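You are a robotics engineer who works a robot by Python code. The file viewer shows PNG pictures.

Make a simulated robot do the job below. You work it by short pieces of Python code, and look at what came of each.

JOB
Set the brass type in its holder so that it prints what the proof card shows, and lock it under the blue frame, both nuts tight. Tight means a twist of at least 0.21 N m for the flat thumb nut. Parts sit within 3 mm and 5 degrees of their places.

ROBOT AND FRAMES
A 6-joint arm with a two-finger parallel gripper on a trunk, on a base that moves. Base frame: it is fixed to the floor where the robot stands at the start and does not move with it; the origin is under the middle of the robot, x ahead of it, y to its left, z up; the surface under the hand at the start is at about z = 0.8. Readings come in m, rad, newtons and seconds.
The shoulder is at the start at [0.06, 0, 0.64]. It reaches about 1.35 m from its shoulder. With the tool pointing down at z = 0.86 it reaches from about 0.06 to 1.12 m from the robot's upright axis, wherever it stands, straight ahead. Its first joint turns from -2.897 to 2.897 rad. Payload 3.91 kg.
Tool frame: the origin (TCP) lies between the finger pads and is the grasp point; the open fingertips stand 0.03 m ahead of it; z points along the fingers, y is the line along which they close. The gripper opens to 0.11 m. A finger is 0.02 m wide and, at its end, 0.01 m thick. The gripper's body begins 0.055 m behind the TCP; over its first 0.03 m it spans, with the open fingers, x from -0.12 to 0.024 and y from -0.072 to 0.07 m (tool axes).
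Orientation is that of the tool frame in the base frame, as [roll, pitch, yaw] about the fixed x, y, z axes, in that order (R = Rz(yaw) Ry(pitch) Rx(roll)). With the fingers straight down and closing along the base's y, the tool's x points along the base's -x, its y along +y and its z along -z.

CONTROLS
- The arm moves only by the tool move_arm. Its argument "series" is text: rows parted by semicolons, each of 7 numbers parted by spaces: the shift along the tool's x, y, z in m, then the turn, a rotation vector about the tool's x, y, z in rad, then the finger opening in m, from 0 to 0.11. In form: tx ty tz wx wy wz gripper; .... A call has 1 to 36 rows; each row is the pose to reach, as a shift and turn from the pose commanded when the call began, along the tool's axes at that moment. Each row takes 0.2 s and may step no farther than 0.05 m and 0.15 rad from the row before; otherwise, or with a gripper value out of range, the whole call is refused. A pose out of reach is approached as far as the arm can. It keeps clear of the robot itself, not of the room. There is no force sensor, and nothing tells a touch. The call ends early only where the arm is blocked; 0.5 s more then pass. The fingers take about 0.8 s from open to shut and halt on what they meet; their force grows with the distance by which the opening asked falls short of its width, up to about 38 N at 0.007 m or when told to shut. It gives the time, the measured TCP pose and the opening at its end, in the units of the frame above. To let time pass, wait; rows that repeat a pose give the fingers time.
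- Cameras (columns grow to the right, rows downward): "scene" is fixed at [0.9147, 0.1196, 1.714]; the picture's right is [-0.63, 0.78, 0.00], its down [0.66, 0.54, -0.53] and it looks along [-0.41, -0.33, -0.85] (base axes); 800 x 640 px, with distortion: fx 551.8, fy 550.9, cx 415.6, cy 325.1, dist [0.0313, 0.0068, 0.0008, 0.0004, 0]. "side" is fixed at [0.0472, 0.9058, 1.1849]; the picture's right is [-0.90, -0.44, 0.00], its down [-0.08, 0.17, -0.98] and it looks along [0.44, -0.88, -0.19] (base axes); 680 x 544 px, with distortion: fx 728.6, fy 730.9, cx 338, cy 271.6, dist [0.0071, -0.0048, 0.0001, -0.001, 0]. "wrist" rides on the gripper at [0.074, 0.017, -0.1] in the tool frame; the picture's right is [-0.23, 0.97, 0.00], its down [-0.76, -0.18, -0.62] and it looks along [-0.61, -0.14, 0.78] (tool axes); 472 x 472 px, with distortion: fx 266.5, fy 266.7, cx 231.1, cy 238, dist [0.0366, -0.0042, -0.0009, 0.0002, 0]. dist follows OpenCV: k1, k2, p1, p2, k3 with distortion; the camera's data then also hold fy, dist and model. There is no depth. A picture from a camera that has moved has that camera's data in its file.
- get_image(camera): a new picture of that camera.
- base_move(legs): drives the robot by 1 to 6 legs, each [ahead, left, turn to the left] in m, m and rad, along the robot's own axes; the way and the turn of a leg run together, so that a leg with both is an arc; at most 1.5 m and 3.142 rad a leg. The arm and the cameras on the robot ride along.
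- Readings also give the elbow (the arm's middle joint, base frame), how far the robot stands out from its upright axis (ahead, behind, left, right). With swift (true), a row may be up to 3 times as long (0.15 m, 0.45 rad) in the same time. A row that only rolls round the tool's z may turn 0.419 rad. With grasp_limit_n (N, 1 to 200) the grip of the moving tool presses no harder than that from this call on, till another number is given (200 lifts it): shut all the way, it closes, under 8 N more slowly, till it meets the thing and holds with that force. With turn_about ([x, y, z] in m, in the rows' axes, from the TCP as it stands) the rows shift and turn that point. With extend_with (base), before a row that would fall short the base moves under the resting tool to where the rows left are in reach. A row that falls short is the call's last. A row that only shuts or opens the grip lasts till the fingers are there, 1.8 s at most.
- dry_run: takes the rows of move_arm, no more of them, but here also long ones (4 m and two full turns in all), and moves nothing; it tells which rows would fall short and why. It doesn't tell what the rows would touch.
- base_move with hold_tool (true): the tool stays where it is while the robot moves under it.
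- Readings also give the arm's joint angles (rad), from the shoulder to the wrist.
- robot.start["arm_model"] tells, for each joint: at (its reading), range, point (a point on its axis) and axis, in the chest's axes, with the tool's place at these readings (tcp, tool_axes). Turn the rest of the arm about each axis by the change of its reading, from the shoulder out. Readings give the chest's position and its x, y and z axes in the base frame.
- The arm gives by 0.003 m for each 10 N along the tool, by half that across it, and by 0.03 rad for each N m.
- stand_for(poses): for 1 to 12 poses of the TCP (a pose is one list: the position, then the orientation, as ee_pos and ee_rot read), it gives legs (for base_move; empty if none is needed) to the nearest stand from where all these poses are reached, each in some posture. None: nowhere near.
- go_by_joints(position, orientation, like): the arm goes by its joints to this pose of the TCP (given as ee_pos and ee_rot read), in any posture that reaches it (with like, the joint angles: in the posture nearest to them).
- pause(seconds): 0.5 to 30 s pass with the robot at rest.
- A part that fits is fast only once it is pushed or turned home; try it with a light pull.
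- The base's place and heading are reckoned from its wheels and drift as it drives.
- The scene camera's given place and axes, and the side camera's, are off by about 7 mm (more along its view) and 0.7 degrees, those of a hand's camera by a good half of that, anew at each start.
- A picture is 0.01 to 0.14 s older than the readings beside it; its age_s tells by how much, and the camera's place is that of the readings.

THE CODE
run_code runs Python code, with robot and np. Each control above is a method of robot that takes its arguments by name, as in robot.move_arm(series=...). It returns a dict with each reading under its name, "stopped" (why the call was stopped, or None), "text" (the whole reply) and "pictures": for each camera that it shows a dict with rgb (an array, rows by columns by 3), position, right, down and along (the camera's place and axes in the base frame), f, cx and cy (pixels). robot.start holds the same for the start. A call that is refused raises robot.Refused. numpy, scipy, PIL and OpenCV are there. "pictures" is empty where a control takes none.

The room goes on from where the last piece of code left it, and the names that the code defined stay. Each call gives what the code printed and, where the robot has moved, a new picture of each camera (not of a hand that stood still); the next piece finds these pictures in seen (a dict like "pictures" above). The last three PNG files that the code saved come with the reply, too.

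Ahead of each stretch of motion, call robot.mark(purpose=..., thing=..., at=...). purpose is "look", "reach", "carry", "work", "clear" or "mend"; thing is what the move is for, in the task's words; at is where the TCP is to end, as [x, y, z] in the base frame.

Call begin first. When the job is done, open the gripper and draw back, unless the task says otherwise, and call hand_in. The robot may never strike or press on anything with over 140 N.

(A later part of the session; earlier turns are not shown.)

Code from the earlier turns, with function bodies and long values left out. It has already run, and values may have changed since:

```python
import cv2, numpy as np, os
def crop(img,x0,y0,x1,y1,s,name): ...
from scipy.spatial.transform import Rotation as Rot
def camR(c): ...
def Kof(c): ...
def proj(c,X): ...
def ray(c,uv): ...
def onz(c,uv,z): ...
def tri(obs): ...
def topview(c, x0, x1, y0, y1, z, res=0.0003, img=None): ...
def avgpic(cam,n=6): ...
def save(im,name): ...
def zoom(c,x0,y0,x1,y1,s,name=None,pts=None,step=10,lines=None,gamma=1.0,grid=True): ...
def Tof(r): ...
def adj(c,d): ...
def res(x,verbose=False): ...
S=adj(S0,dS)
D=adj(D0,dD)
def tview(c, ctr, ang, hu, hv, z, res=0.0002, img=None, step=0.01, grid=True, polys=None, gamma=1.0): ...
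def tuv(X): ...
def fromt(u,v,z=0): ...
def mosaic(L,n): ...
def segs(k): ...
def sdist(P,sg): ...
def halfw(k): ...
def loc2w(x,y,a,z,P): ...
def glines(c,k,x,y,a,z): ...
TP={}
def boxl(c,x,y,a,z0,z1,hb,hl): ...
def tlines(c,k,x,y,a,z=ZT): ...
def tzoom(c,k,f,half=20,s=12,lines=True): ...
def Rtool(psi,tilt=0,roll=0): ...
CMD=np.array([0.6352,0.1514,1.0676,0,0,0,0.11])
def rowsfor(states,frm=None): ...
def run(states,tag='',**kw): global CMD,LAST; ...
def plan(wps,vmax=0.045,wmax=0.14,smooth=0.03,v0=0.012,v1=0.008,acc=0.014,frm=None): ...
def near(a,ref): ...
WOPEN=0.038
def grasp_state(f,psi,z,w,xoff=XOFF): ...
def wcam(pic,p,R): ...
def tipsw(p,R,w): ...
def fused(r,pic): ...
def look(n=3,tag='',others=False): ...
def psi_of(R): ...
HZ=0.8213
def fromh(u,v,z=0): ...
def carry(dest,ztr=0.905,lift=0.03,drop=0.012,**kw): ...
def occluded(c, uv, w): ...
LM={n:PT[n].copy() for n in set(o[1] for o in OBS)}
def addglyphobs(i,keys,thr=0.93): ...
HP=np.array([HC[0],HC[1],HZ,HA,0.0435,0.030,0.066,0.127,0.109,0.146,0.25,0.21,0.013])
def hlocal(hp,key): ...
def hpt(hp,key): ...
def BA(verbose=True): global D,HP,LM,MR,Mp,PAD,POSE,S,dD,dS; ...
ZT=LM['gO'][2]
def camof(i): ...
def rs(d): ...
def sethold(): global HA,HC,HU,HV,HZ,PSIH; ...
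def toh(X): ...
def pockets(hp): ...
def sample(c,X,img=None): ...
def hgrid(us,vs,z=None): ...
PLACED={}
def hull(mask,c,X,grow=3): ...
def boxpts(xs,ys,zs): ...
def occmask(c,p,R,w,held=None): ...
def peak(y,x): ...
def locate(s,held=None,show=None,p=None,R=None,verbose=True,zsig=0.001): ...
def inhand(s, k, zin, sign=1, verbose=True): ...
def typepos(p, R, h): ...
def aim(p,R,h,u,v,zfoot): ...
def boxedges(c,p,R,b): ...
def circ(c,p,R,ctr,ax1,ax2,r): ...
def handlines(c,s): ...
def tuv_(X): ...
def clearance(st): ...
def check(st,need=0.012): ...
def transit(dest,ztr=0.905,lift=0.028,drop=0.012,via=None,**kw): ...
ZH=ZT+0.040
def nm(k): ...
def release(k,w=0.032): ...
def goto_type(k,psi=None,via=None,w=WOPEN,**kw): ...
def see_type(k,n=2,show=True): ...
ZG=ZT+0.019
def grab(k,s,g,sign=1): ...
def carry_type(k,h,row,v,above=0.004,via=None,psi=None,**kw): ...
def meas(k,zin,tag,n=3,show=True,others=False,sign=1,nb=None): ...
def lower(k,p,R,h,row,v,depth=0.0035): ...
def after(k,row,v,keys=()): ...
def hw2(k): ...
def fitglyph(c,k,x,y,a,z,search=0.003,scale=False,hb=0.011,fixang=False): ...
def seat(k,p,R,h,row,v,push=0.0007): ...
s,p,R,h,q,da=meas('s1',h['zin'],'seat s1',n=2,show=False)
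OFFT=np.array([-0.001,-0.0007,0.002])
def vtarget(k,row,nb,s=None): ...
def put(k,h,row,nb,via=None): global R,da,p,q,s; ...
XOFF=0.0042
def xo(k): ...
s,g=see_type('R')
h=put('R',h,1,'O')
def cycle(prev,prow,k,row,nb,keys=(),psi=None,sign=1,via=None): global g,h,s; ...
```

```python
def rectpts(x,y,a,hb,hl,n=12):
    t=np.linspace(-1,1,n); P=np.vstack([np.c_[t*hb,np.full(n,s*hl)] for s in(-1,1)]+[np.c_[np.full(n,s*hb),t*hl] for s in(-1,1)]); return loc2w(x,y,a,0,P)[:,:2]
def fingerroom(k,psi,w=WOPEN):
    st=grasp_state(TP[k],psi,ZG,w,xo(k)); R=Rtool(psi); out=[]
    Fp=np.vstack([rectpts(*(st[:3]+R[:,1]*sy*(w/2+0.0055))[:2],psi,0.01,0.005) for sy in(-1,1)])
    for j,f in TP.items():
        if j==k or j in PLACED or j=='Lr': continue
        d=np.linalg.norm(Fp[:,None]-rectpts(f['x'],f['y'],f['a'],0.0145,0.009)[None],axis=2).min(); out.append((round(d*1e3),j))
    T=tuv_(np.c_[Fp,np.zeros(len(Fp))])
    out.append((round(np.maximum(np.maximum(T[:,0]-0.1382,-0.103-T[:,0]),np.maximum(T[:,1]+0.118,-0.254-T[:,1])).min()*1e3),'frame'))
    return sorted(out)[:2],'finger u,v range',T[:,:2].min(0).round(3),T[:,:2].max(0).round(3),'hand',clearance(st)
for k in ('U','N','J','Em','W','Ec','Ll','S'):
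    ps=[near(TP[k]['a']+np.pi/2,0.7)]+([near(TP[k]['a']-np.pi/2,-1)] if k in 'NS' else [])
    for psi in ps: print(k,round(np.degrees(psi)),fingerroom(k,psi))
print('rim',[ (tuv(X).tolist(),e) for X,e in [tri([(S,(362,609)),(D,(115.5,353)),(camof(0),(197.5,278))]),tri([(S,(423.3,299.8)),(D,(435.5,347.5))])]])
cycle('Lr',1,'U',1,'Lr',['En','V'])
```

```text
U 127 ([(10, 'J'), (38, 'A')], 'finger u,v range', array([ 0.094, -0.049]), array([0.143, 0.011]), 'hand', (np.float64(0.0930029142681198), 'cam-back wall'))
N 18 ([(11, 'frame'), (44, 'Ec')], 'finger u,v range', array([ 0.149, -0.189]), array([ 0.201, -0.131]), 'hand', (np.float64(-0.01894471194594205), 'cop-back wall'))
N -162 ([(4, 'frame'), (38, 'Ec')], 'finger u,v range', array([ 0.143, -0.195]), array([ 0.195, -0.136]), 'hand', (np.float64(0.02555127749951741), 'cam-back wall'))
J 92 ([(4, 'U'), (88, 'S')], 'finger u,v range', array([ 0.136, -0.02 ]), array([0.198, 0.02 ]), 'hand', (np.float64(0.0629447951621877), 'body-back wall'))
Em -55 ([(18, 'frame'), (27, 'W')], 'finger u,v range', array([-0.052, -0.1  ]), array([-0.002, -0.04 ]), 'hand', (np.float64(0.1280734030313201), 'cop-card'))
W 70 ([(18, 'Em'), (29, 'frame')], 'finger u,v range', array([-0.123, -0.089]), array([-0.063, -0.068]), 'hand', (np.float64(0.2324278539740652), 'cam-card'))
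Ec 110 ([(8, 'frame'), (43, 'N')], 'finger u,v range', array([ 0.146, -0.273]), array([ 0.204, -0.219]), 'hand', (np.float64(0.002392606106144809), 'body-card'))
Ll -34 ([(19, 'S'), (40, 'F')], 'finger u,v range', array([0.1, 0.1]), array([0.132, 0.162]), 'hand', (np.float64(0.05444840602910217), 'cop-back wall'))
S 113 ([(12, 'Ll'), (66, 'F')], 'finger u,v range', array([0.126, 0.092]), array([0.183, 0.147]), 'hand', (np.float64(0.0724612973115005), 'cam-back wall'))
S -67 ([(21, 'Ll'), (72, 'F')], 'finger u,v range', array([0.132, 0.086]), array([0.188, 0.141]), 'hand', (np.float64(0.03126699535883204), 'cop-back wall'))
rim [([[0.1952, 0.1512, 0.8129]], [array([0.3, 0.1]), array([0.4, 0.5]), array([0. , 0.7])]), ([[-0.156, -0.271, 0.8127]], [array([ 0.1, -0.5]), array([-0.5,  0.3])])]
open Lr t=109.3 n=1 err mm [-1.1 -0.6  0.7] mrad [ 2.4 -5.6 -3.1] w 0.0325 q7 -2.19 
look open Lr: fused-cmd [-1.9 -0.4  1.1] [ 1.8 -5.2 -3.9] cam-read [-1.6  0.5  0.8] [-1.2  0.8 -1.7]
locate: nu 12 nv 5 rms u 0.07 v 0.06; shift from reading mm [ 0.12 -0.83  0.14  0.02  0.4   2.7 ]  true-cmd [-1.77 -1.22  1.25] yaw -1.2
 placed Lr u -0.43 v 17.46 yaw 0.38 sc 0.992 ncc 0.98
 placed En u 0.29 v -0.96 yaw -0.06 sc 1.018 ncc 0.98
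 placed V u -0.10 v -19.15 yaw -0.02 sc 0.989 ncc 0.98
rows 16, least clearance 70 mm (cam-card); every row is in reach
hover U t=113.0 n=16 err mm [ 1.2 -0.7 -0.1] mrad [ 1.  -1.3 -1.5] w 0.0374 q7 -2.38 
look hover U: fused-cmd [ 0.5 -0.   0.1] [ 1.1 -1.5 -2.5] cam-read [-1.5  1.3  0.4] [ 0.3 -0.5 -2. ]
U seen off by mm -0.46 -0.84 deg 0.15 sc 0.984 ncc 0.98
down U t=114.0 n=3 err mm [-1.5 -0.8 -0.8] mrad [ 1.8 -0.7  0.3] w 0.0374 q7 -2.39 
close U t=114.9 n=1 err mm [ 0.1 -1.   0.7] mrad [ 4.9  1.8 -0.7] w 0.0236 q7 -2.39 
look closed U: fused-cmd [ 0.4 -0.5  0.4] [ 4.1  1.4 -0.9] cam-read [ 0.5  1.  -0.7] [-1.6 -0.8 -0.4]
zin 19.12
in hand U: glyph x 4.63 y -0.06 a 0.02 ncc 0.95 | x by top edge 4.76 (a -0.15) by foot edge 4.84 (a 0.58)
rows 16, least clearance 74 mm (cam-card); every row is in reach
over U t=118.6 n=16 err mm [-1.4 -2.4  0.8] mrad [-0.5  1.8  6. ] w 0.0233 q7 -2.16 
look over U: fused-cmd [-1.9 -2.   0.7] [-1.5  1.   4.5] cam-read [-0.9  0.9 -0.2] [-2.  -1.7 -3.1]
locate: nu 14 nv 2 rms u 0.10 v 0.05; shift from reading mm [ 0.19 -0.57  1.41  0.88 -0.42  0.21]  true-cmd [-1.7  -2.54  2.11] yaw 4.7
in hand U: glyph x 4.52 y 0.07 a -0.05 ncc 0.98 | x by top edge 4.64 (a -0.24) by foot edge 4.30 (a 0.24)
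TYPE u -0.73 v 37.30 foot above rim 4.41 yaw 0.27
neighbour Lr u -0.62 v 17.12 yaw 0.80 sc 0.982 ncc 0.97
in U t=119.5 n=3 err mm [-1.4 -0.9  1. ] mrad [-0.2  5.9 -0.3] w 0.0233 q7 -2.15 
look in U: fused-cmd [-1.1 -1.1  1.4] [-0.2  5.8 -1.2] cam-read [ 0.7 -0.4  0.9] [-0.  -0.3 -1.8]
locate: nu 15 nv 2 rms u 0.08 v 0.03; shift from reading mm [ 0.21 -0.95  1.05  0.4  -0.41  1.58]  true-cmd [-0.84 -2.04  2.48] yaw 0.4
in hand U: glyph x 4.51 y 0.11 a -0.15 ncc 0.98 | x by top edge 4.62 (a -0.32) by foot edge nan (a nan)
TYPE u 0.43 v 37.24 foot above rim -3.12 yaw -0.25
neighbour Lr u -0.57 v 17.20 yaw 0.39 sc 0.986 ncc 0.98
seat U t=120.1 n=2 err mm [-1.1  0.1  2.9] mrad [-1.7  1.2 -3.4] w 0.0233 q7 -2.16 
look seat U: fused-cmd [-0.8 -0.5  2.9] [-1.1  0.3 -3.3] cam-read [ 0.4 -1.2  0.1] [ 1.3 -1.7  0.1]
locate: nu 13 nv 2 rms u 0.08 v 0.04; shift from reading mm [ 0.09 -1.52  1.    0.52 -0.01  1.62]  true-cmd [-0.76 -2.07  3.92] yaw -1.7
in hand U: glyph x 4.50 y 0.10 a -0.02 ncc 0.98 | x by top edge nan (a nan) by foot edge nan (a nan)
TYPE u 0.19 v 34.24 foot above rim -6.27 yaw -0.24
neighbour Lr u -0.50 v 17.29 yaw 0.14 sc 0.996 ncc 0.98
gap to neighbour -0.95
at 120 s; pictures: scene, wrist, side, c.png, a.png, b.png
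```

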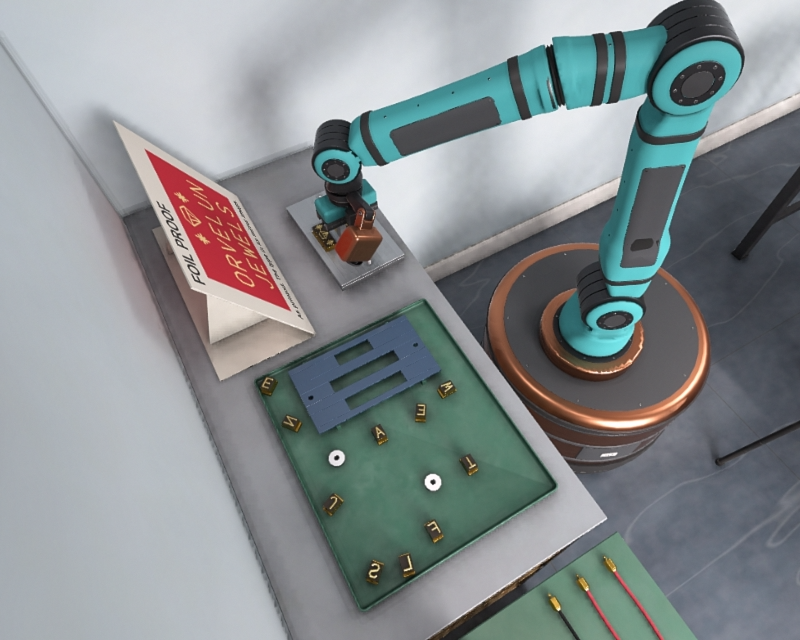

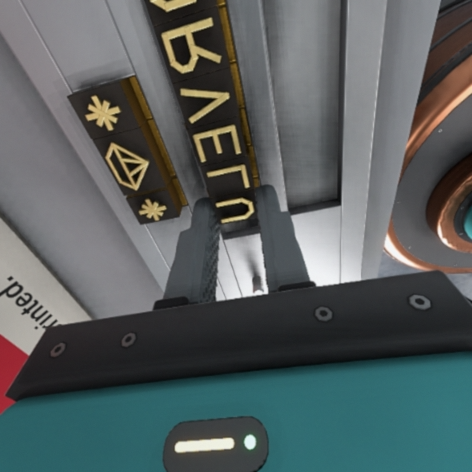

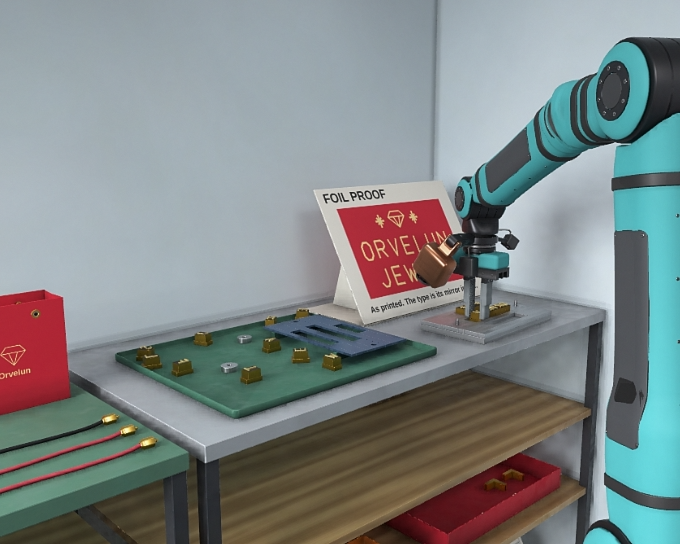

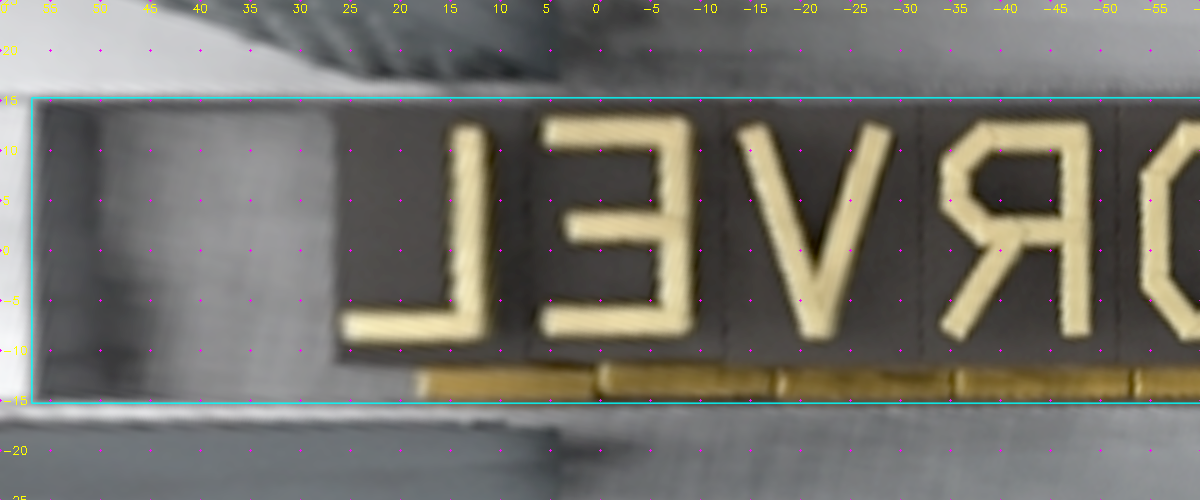

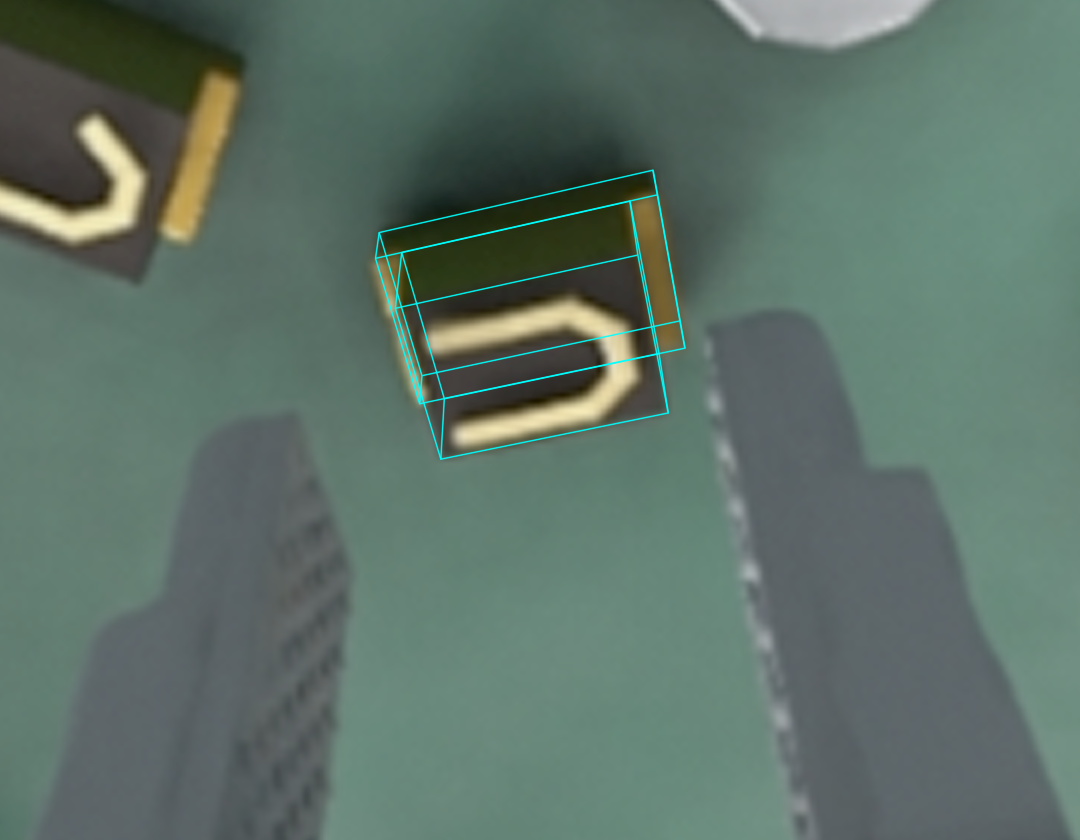

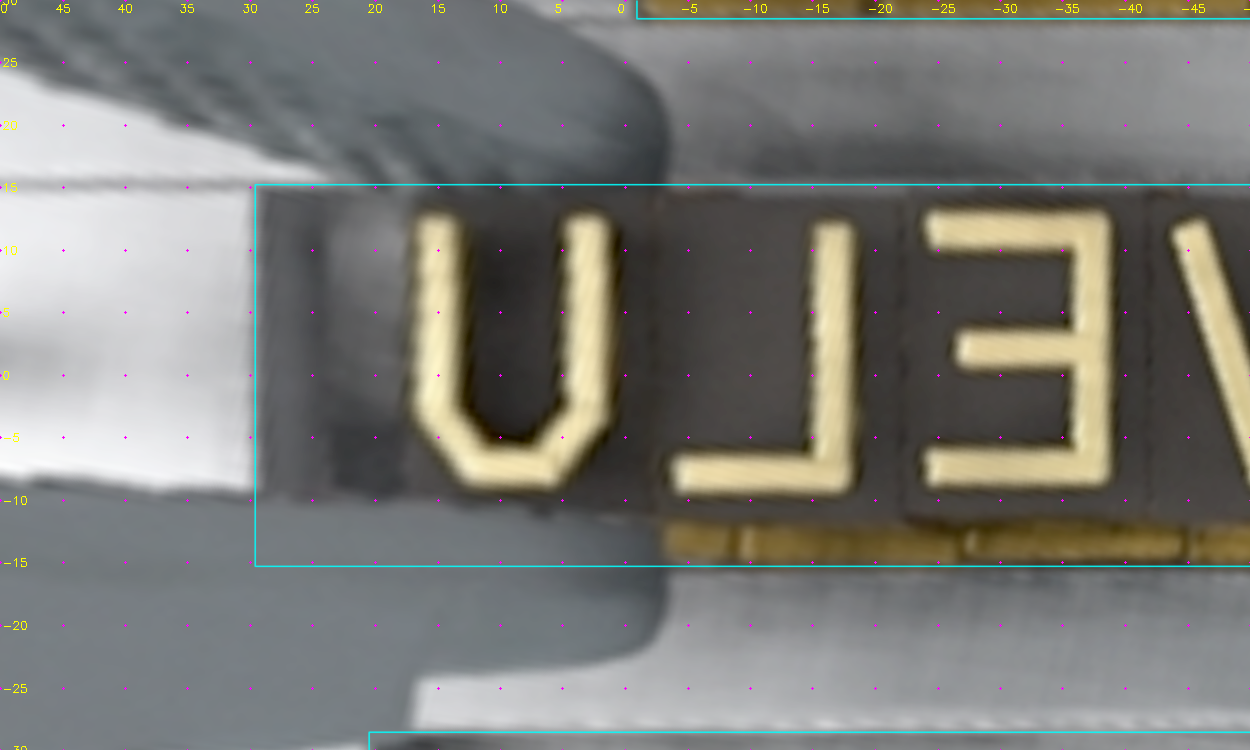

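```python
def check(st,need=0.012):
    A=np.array([CMD]+list(st)); L=[clearance(A[i]+(A[i+1]-A[i])*t) for i in range(len(A)-1) for t in(0.33,0.67,1)]
    b=min(L); dr=robot.dry_run(series=rowsfor(st))['text']
    print('rows %d, least clearance %.0f mm (%s); %s'%(len(st),b[0]*1e3,b[1],dr)); assert b[0]>need and 'every row is in reach' in dr and len(st)<=36
f=TP['N']; psiN=near(f['a']-np.pi/2,-2.8)
hN=grasp_state(f,psiN,ZH,0.034,XOFF); hN[:3]-=OFFT
def S_(u,v,z,psi,w,tilt=0): return np.r_[fromt(u,v,z),psi,tilt,0,w]
c0=CMD.copy(); c0[6]=0.032
via=[S_(-0.085,-0.40,0.905,np.radians(20),0.033),S_(-0.02,-0.27,0.905,np.radians(-60),0.034),S_(0.13,-0.175,0.90,np.radians(-145),0.034)]
a=c0.copy(); a[2]+=0.028; e=hN.copy(); e[2]+=0.012
st=plan([a]+via+[e,hN],wmax=0.147,smooth=0.04,frm=c0); print(len(st)); print(np.c_[tuv(np.array(st)[:,:3]),np.degrees(np.array(st)[:,3]),[clearance(x)[0] for x in st]].round(3))
release('U'); after('U',1,q[1],['Lr','En'])
check(st); robot.mark(purpose='reach',thing=nm('N'),at=list(grasp_state(f,psiN,ZG,0.034,XOFF)[:3])); run(st,'hover N')
s,g=see_type('N')
```

```text
32
[[-9.90000e-02 -4.66000e-01  8.62000e-01  7.17370e+01  1.32000e-01]
 [-9.80000e-02 -4.61000e-01  8.79000e-01  6.82460e+01  1.36000e-01]
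 [-9.60000e-02 -4.52000e-01  8.84000e-01  6.10110e+01  1.23000e-01]
 [-9.40000e-02 -4.42000e-01  8.88000e-01  5.28730e+01  1.10000e-01]
 [-9.20000e-02 -4.31000e-01  8.92000e-01  4.47340e+01  9.90000e-02]
 [-9.00000e-02 -4.21000e-01  8.96000e-01  3.65960e+01  9.00000e-02]
 [-8.70000e-02 -4.11000e-01  9.01000e-01  2.84570e+01  8.40000e-02]
 [-8.50000e-02 -4.00000e-01  9.04000e-01  2.03190e+01  7.90000e-02]
 [-7.90000e-02 -3.87000e-01  9.05000e-01  1.21810e+01  7.20000e-02]
 [-7.20000e-02 -3.74000e-01  9.05000e-01  4.04200e+00  6.60000e-02]
 [-6.50000e-02 -3.61000e-01  9.05000e-01 -4.09600e+00  6.40000e-02]
 [-5.90000e-02 -3.48000e-01  9.05000e-01 -1.22350e+01  6.30000e-02]
 [-5.20000e-02 -3.34000e-01  9.05000e-01 -2.03730e+01  6.50000e-02]
 [-4.60000e-02 -3.21000e-01  9.05000e-01 -2.85120e+01  5.70000e-02]
 [-3.90000e-02 -3.08000e-01  9.05000e-01 -3.66500e+01  5.10000e-02]
 [-3.20000e-02 -2.95000e-01  9.05000e-01 -4.47890e+01  4.70000e-02]
 [-2.60000e-02 -2.82000e-01  9.05000e-01 -5.29270e+01  4.50000e-02]
 [-1.80000e-02 -2.69000e-01  9.05000e-01 -6.10660e+01  4.40000e-02]
 [-4.00000e-03 -2.60000e-01  9.04000e-01 -6.92040e+01  4.10000e-02]
 [ 1.10000e-02 -2.51000e-01  9.04000e-01 -7.73430e+01  3.80000e-02]
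 [ 2.50000e-02 -2.42000e-01  9.04000e-01 -8.54810e+01  3.70000e-02]
 [ 3.90000e-02 -2.32000e-01  9.03000e-01 -9.36200e+01  3.70000e-02]
 [ 5.40000e-02 -2.23000e-01  9.02000e-01 -1.01758e+02  3.90000e-02]
 [ 6.80000e-02 -2.14000e-01  9.02000e-01 -1.09897e+02  4.10000e-02]
 [ 8.20000e-02 -2.05000e-01  9.02000e-01 -1.18035e+02  4.10000e-02]
 [ 9.70000e-02 -1.96000e-01  9.01000e-01 -1.26173e+02  4.20000e-02]
 [ 1.11000e-01 -1.87000e-01  9.01000e-01 -1.34312e+02  4.50000e-02]
 [ 1.26000e-01 -1.78000e-01  9.00000e-01 -1.42450e+02  5.00000e-02]
 [ 1.43000e-01 -1.72000e-01  8.92000e-01 -1.50589e+02  5.20000e-02]
 [ 1.58000e-01 -1.67000e-01  8.82000e-01 -1.57100e+02  3.90000e-02]
 [ 1.67000e-01 -1.65000e-01  8.71000e-01 -1.61019e+02  2.80000e-02]
 [ 1.69000e-01 -1.64000e-01  8.64000e-01 -1.61983e+02  2.50000e-02]]
open U t=120.7 n=1 err mm [-0.7 -1.7  1. ] mrad [ 0.2  3.7 -1.4] w 0.0324 q7 -2.16 
look open U: fused-cmd [-0.  -1.5  0.8] [ 0.6  2.9 -3.5] cam-read [ 1.3  0.5 -0.4] [ 0.9 -1.6 -4.2]
locate: nu 14 nv 1 rms u 0.07 v 0.00; shift from reading mm [-0.39 -0.81  1.58  0.73  0.1   1.81]  true-cmd [-0.4  -2.27  2.35] yaw -1.7
 placed U u 0.11 v 34.84 yaw -0.21 sc 0.984 ncc 0.98
 placed Lr u -0.55 v 17.22 yaw 0.43 sc 0.984 ncc 0.98
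 placed En u 0.24 v -1.21 yaw -0.13 sc 1.019 ncc 0.98
rows 32, least clearance 25 mm (cam-back wall); would fall short: row 24, 25, 26, 27, 28, 29, 30, 31, 32 (row 24: joint 6 at its end (1 is at the shoulder); short by 0.005 m and 1.78 rad; another posture of the arm reaches the last pose; with extend_with the robot looks for a place from which the rows are in reach)
Traceback (most recent call last):
  File "code42", line 14, in <module>
    check(st); robot.mark(purpose='reach',thing=nm('N'),at=list(grasp_state(f,psiN,ZG,0.034,XOFF)[:3])); run(st,'hover N')
    ~~~~~^^^^
  File "code42", line 5, in check
    print('rows %d, least clearance %.0f mm (%s); %s'%(len(st),b[0]*1e3,b[1],dr)); assert b[0]>need and 'every row is in reach' in dr and len(st)<=36
                                                                                          ^^^^^^^^^^^^^^^^^^^^^^^^^^^^^^^^^^^^^^^^^^^^^^^^^^^^^^^^^^^
AssertionError
at 121 s; pictures: scene, wrist, side, c.png
```

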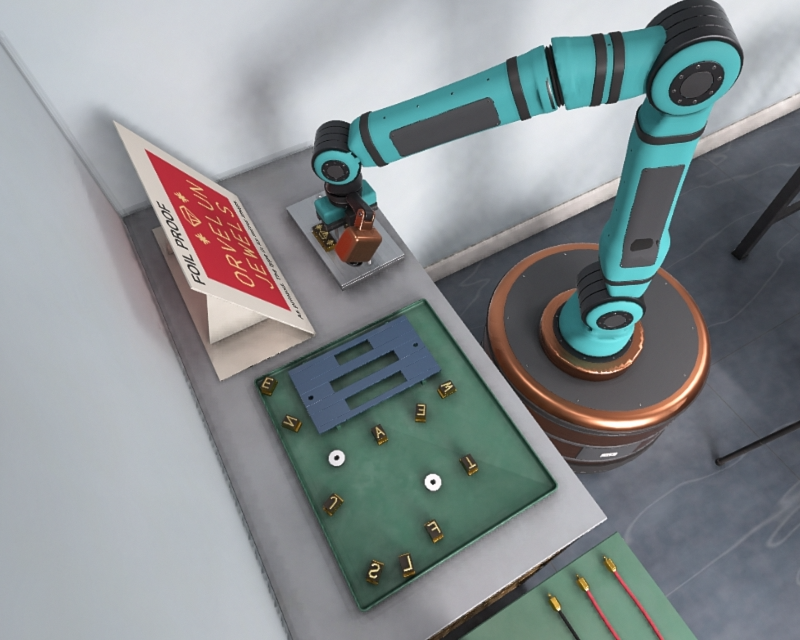

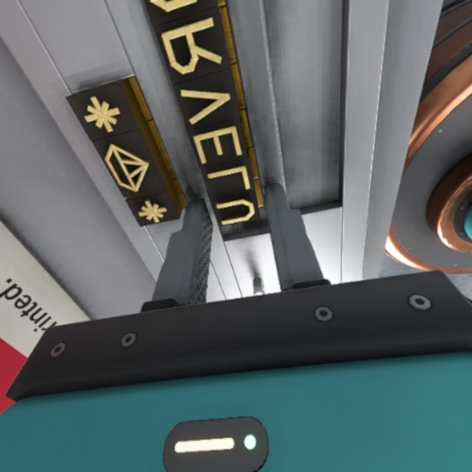

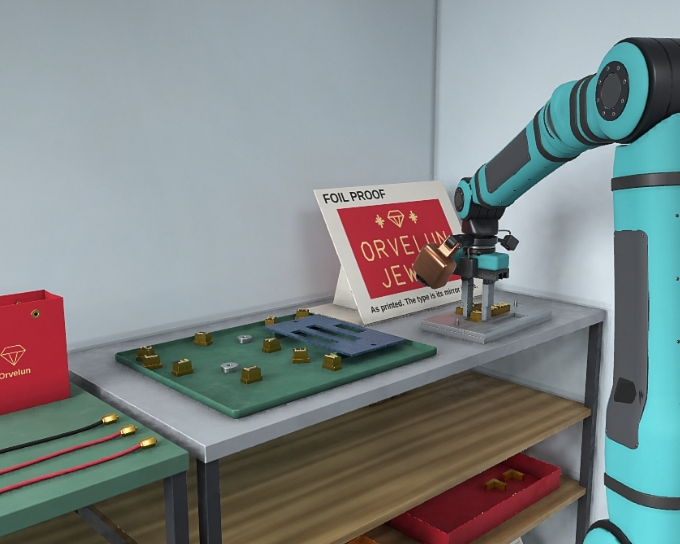

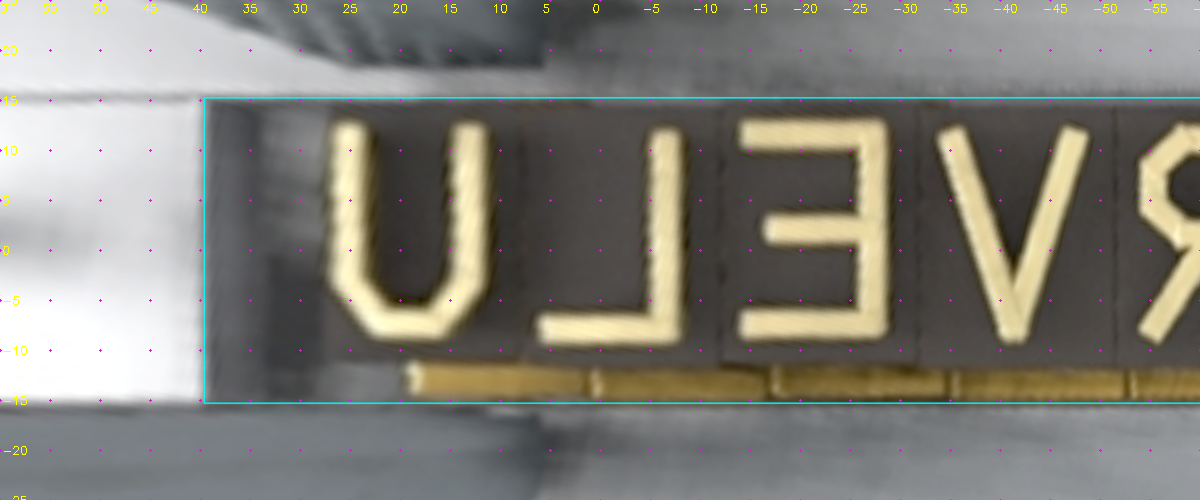

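```python
def rowsfor(states,frm=None):
    c=CMD if frm is None else frm
    Rc=Rtool(*c[3:6]); out=[]; prev=np.zeros(3)
    for s in states:
        t=Rc.T@(s[:3]-c[:3]); w=Rot.from_matrix(Rc.T@Rtool(*s[3:6])).as_rotvec(); n=np.linalg.norm(w)
        if n>1e-9: w=min((w*(1+2*np.pi*k/n) for k in(-1,0,1)),key=lambda x:np.linalg.norm(x-prev))
        prev=w
        out.append(' '.join('%.6f'%v for v in (*t,*w,min(max(s[6],0),0.11))))
    return '; '.join(out)
check(st); robot.mark(purpose='reach',thing=nm('N'),at=list(grasp_state(f,psiN,ZG,0.034,XOFF)[:3])); run(st,'hover N')
s,g=see_type('N')
```

```text
rows 32, least clearance 25 mm (cam-back wall); every row is in reach
hover N t=127.5 n=32 err mm [ 0.2 -2.2  0.5] mrad [-2.4  2.4 -1.5] w 0.0335 q7 2.47 
look hover N: fused-cmd [ 0.5 -1.4  1.6] [-1.7  3.  -3.3] cam-read [0.7 1.6 2.1] [ 1.5  1.3 -3.7]
N seen off by mm -0.1 -0.71 deg -0.41 sc 0.991 ncc 0.98
at 128 s; pictures: scene, wrist, side, a.png
```

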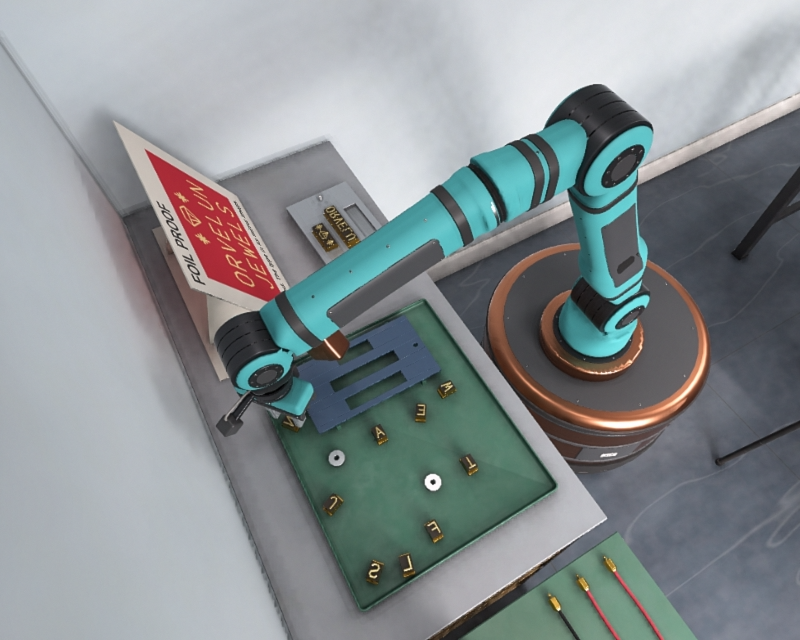

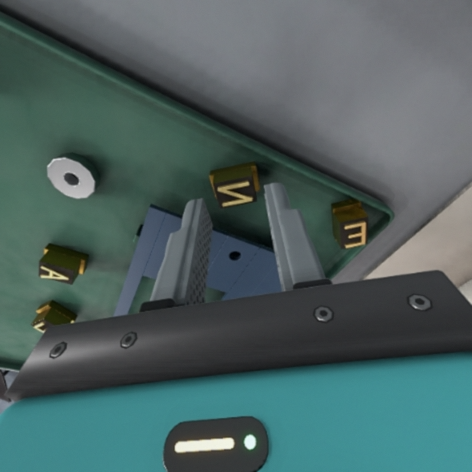

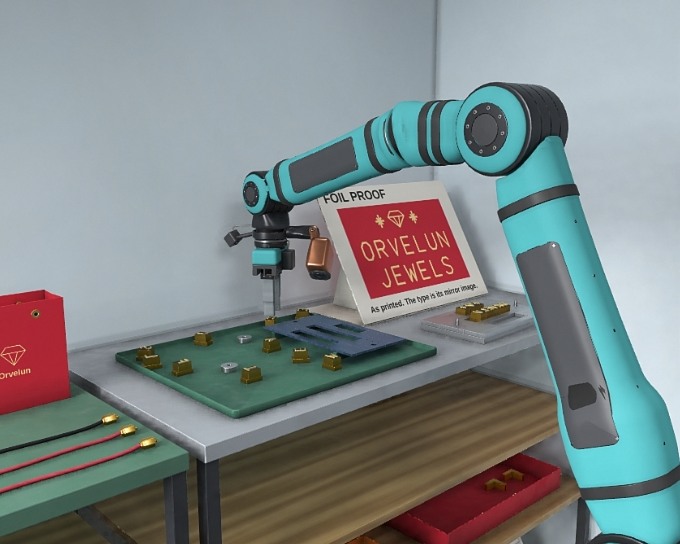

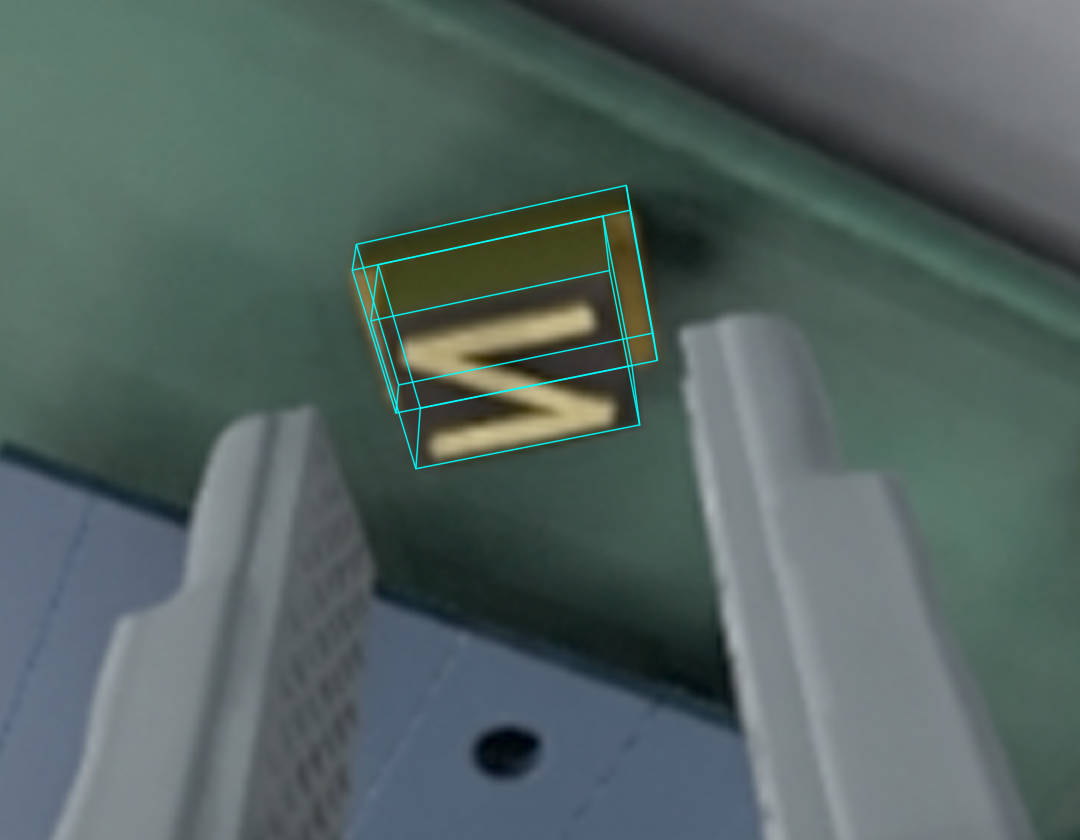

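```python
ZG=ZT+0.0197
h=grab('N',s,g,sign=-1); assert h['x']>0.0018
ZG=ZT+0.019
viaB=[S_(0.13,-0.175,0.90,np.radians(-145),0),S_(-0.02,-0.27,0.905,np.radians(-60),0),S_(-0.085,-0.395,0.905,np.radians(40),0)]
vt=vtarget('N',1,'U')
carry_type('N',h,1,vt+0.0035,via=viaB,wmax=0.147,smooth=0.04)
s,p,R,h,q,da=meas('N',h['zin'],'over N',nb='U'); print(vtarget('N',1,'U',s))
```

```text
down N t=128.6 n=3 err mm [-1.1 -1.4  0.2] mrad [-1.8  0.5  2.5] w 0.0335 q7 2.47 
close N t=129.5 n=1 err mm [-1.3 -1.8 -0.3] mrad [-1.3  2.7  2.5] w 0.0233 q7 2.46 
look closed N: fused-cmd [-1.2 -1.5 -0.2] [-0.1  3.5  2. ] cam-read [0.2 0.7 0.2] [ 2.4  1.6 -1. ]
zin 18.81
in hand N: glyph x 4.94 y -0.30 a 0.94 ncc 0.96 | x by top edge 4.92 (a 0.04) by foot edge 5.15 (a 0.30)
rows 32, least clearance 26 mm (cam-back wall); every row is in reach
over N t=136.4 n=32 err mm [-0.6 -0.3 -0.1] mrad [-3.7 -1.5  2. ] w 0.0233 q7 -2.13 
look over N: fused-cmd [-0.4 -0.5  0.5] [-2.2 -1.1 -0.6] cam-read [ 0.5 -0.4  1.3] [ 2.9  0.8 -5.4]
locate: nu 12 nv 3 rms u 0.13 v 0.07; shift from reading mm [ 0.18 -1.16  1.5   0.24 -0.26  5.16]  true-cmd [-0.21 -1.62  2.03] yaw 4.5
in hand N: glyph x 4.61 y -0.01 a 0.54 ncc 0.98 | x by top edge 4.74 (a -0.26) by foot edge 4.67 (a 0.69)
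TYPE u 0.51 v 56.21 foot above rim 4.34 yaw 0.26
neighbour U u 0.43 v 34.90 yaw 0.34 sc 0.980 ncc 0.96
0.05280292013986854
at 136 s; pictures: scene, wrist, side, b.png
```

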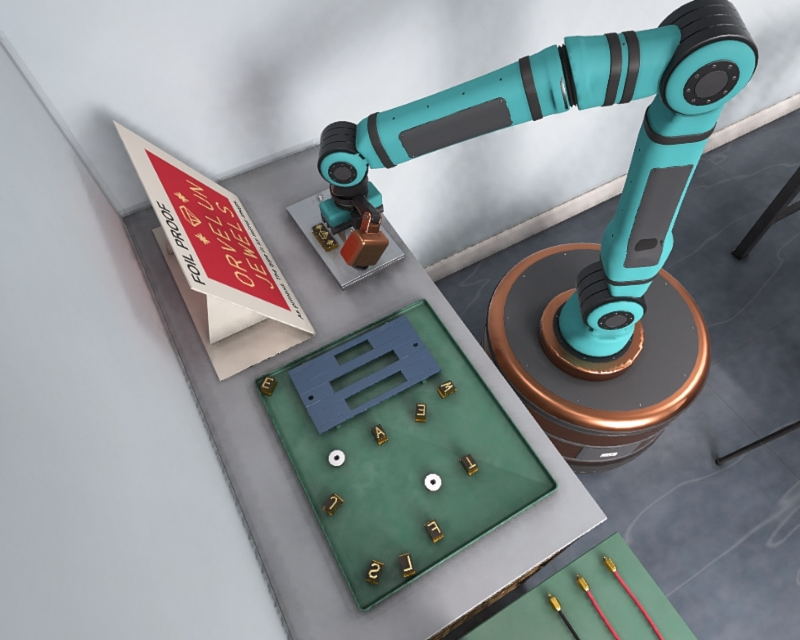

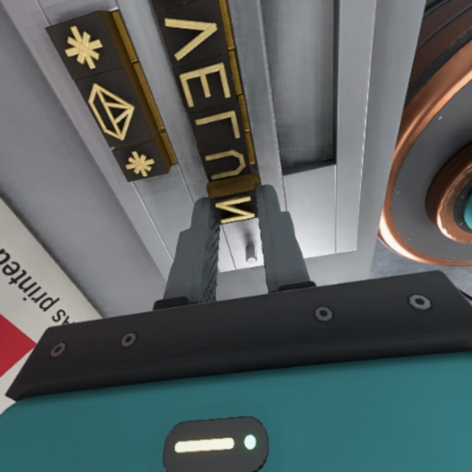

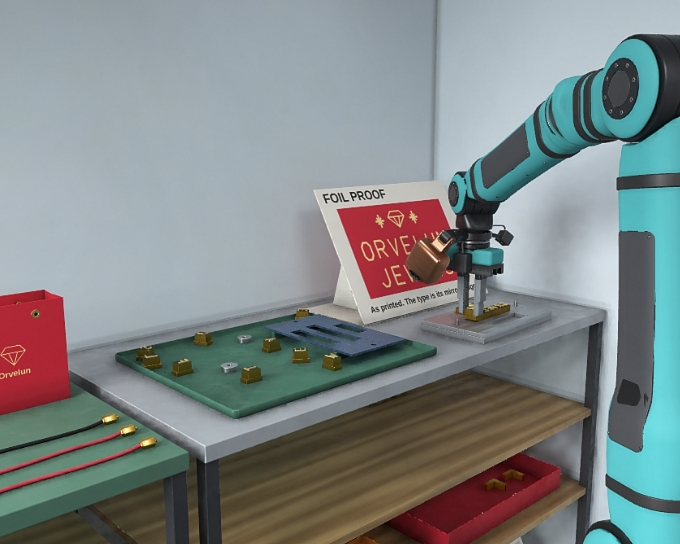

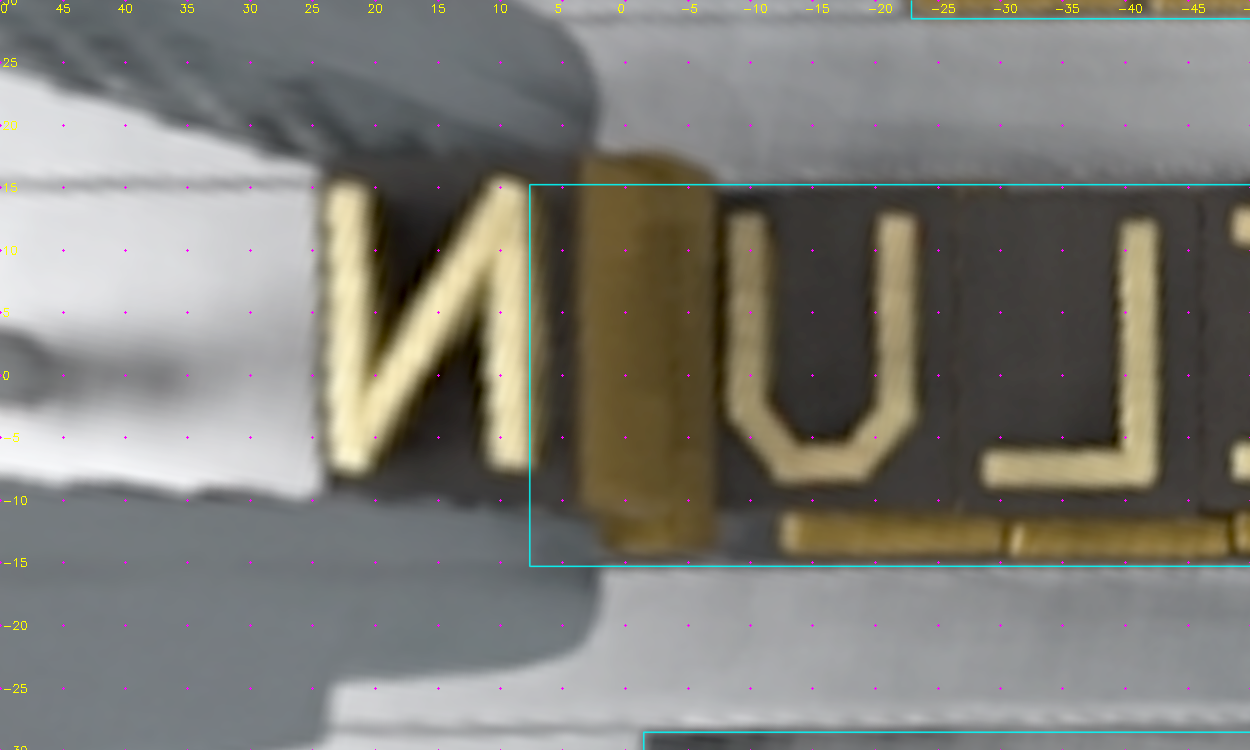

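```python
def putlast(k,row,nb):
    global s,p,R,h,q,da
    u0=(1-row)*HP[4]; x0=h['x']
    du=0.7*(s['nb'][0]-PLACED[nb][0]); vt=vtarget(k,row,nb,s)
    run([aim(p,R,h,u0+du,vt+0.0003,HZ+0.001)],'rim '+k)
    s,p,R,h,q,da=meas(k,h['zin'],'rim '+k,nb=nb); vt=vtarget(k,row,nb,s); du=0.7*(s['nb'][0]-PLACED[nb][0])
    assert abs(q[0]-u0-du)<0.0008 and q[1]-vt<0.0013
    n=aim(p,R,h,u0+du,min(q[1],vt+0.0004),HZ+0.0002); n2=n.copy(); n2[2]-=0.0015; n3=n.copy(); n3[2]-=0.0038
    run([n,n2,n3],'in '+k)
    s,p,R,h,q,da=meas(k,h['zin'],'in '+k,nb=nb,n=2); vt=vtarget(k,row,nb,s)
    assert q[2]-HZ<-0.0021 and abs(h['x']-x0)<0.0004,'not in'
    seat(k,p,R,h,row,vt+0.0004,0.0)
    s,p,R,h,q,da=meas(k,h['zin'],'seat '+k,nb=nb,n=2); assert q[2]-HZ<-0.0055
putlast('N',1,'U')
```

```text
rim N t=137.0 n=1 err mm [-0.  -0.4  0.8] mrad [-1.8 -2.2  6.6] w 0.0233 q7 -2.13 
look rim N: fused-cmd [-0.2  0.   0.5] [-0.9 -1.3  4.6] cam-read [-0.5  0.9 -0.7] [ 1.6  1.7 -3.9]
locate: nu 12 nv 3 rms u 0.04 v 0.05; shift from reading mm [ 0.76 -1.39  1.61  0.05 -0.07  2.68]  true-cmd [ 0.53 -1.37  2.1 ] yaw 7.3
in hand N: glyph x 4.61 y -0.01 a 0.56 ncc 0.98 | x by top edge 4.73 (a 0.00) by foot edge 4.79 (a 0.24)
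TYPE u 0.83 v 53.61 foot above rim 1.06 yaw 0.16
neighbour U u 0.28 v 34.85 yaw 0.08 sc 0.982 ncc 0.94
in N t=137.9 n=3 err mm [ 0.7 -0.1  1.5] mrad [-2.1 -3.1 -1.7] w 0.0233 q7 -2.13 
look in N: fused-cmd [ 0.6 -0.4  1.8] [-1.4 -3.5 -2.7] cam-read [-0.1 -0.7  0.7] [ 1.3 -0.7 -2.2]
locate: nu 12 nv 3 rms u 0.03 v 0.05; shift from reading mm [-0.4  -1.2   0.65  0.01 -0.08  5.1 ]  true-cmd [ 0.25 -1.62  2.5 ] yaw 2.4
in hand N: glyph x 4.60 y -0.01 a 0.60 ncc 0.98 | x by top edge 4.74 (a -0.64) by foot edge nan (a nan)
TYPE u -0.01 v 52.83 foot above rim -3.20 yaw -0.28
neighbour U u 0.32 v 34.77 yaw 0.05 sc 0.977 ncc 0.93
seat N t=138.6 n=2 err mm [ 0.1 -0.9  1.8] mrad [-2.4 -4.  -2.1] w 0.0233 q7 -2.13 
look seat N: fused-cmd [-0.  -0.8  2. ] [-2.1 -5.2 -3. ] cam-read [-0.3  0.3  0.3] [ 0.5 -2.3 -1.8]
locate: nu 12 nv 3 rms u 0.05 v 0.04; shift from reading mm [ 0.04 -1.26  1.44  0.02  0.05  3.01]  true-cmd [-0.01 -2.05  3.4 ] yaw -0.0
in hand N: glyph x 4.60 y -0.02 a 0.66 ncc 0.98 | x by top edge nan (a nan) by foot edge nan (a nan)
TYPE u -0.15 v 52.58 foot above rim -6.80 yaw -0.28
neighbour U u 0.29 v 34.73 yaw -0.11 sc 0.984 ncc 0.98
at 139 s; pictures: scene, wrist, side, b.png
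```

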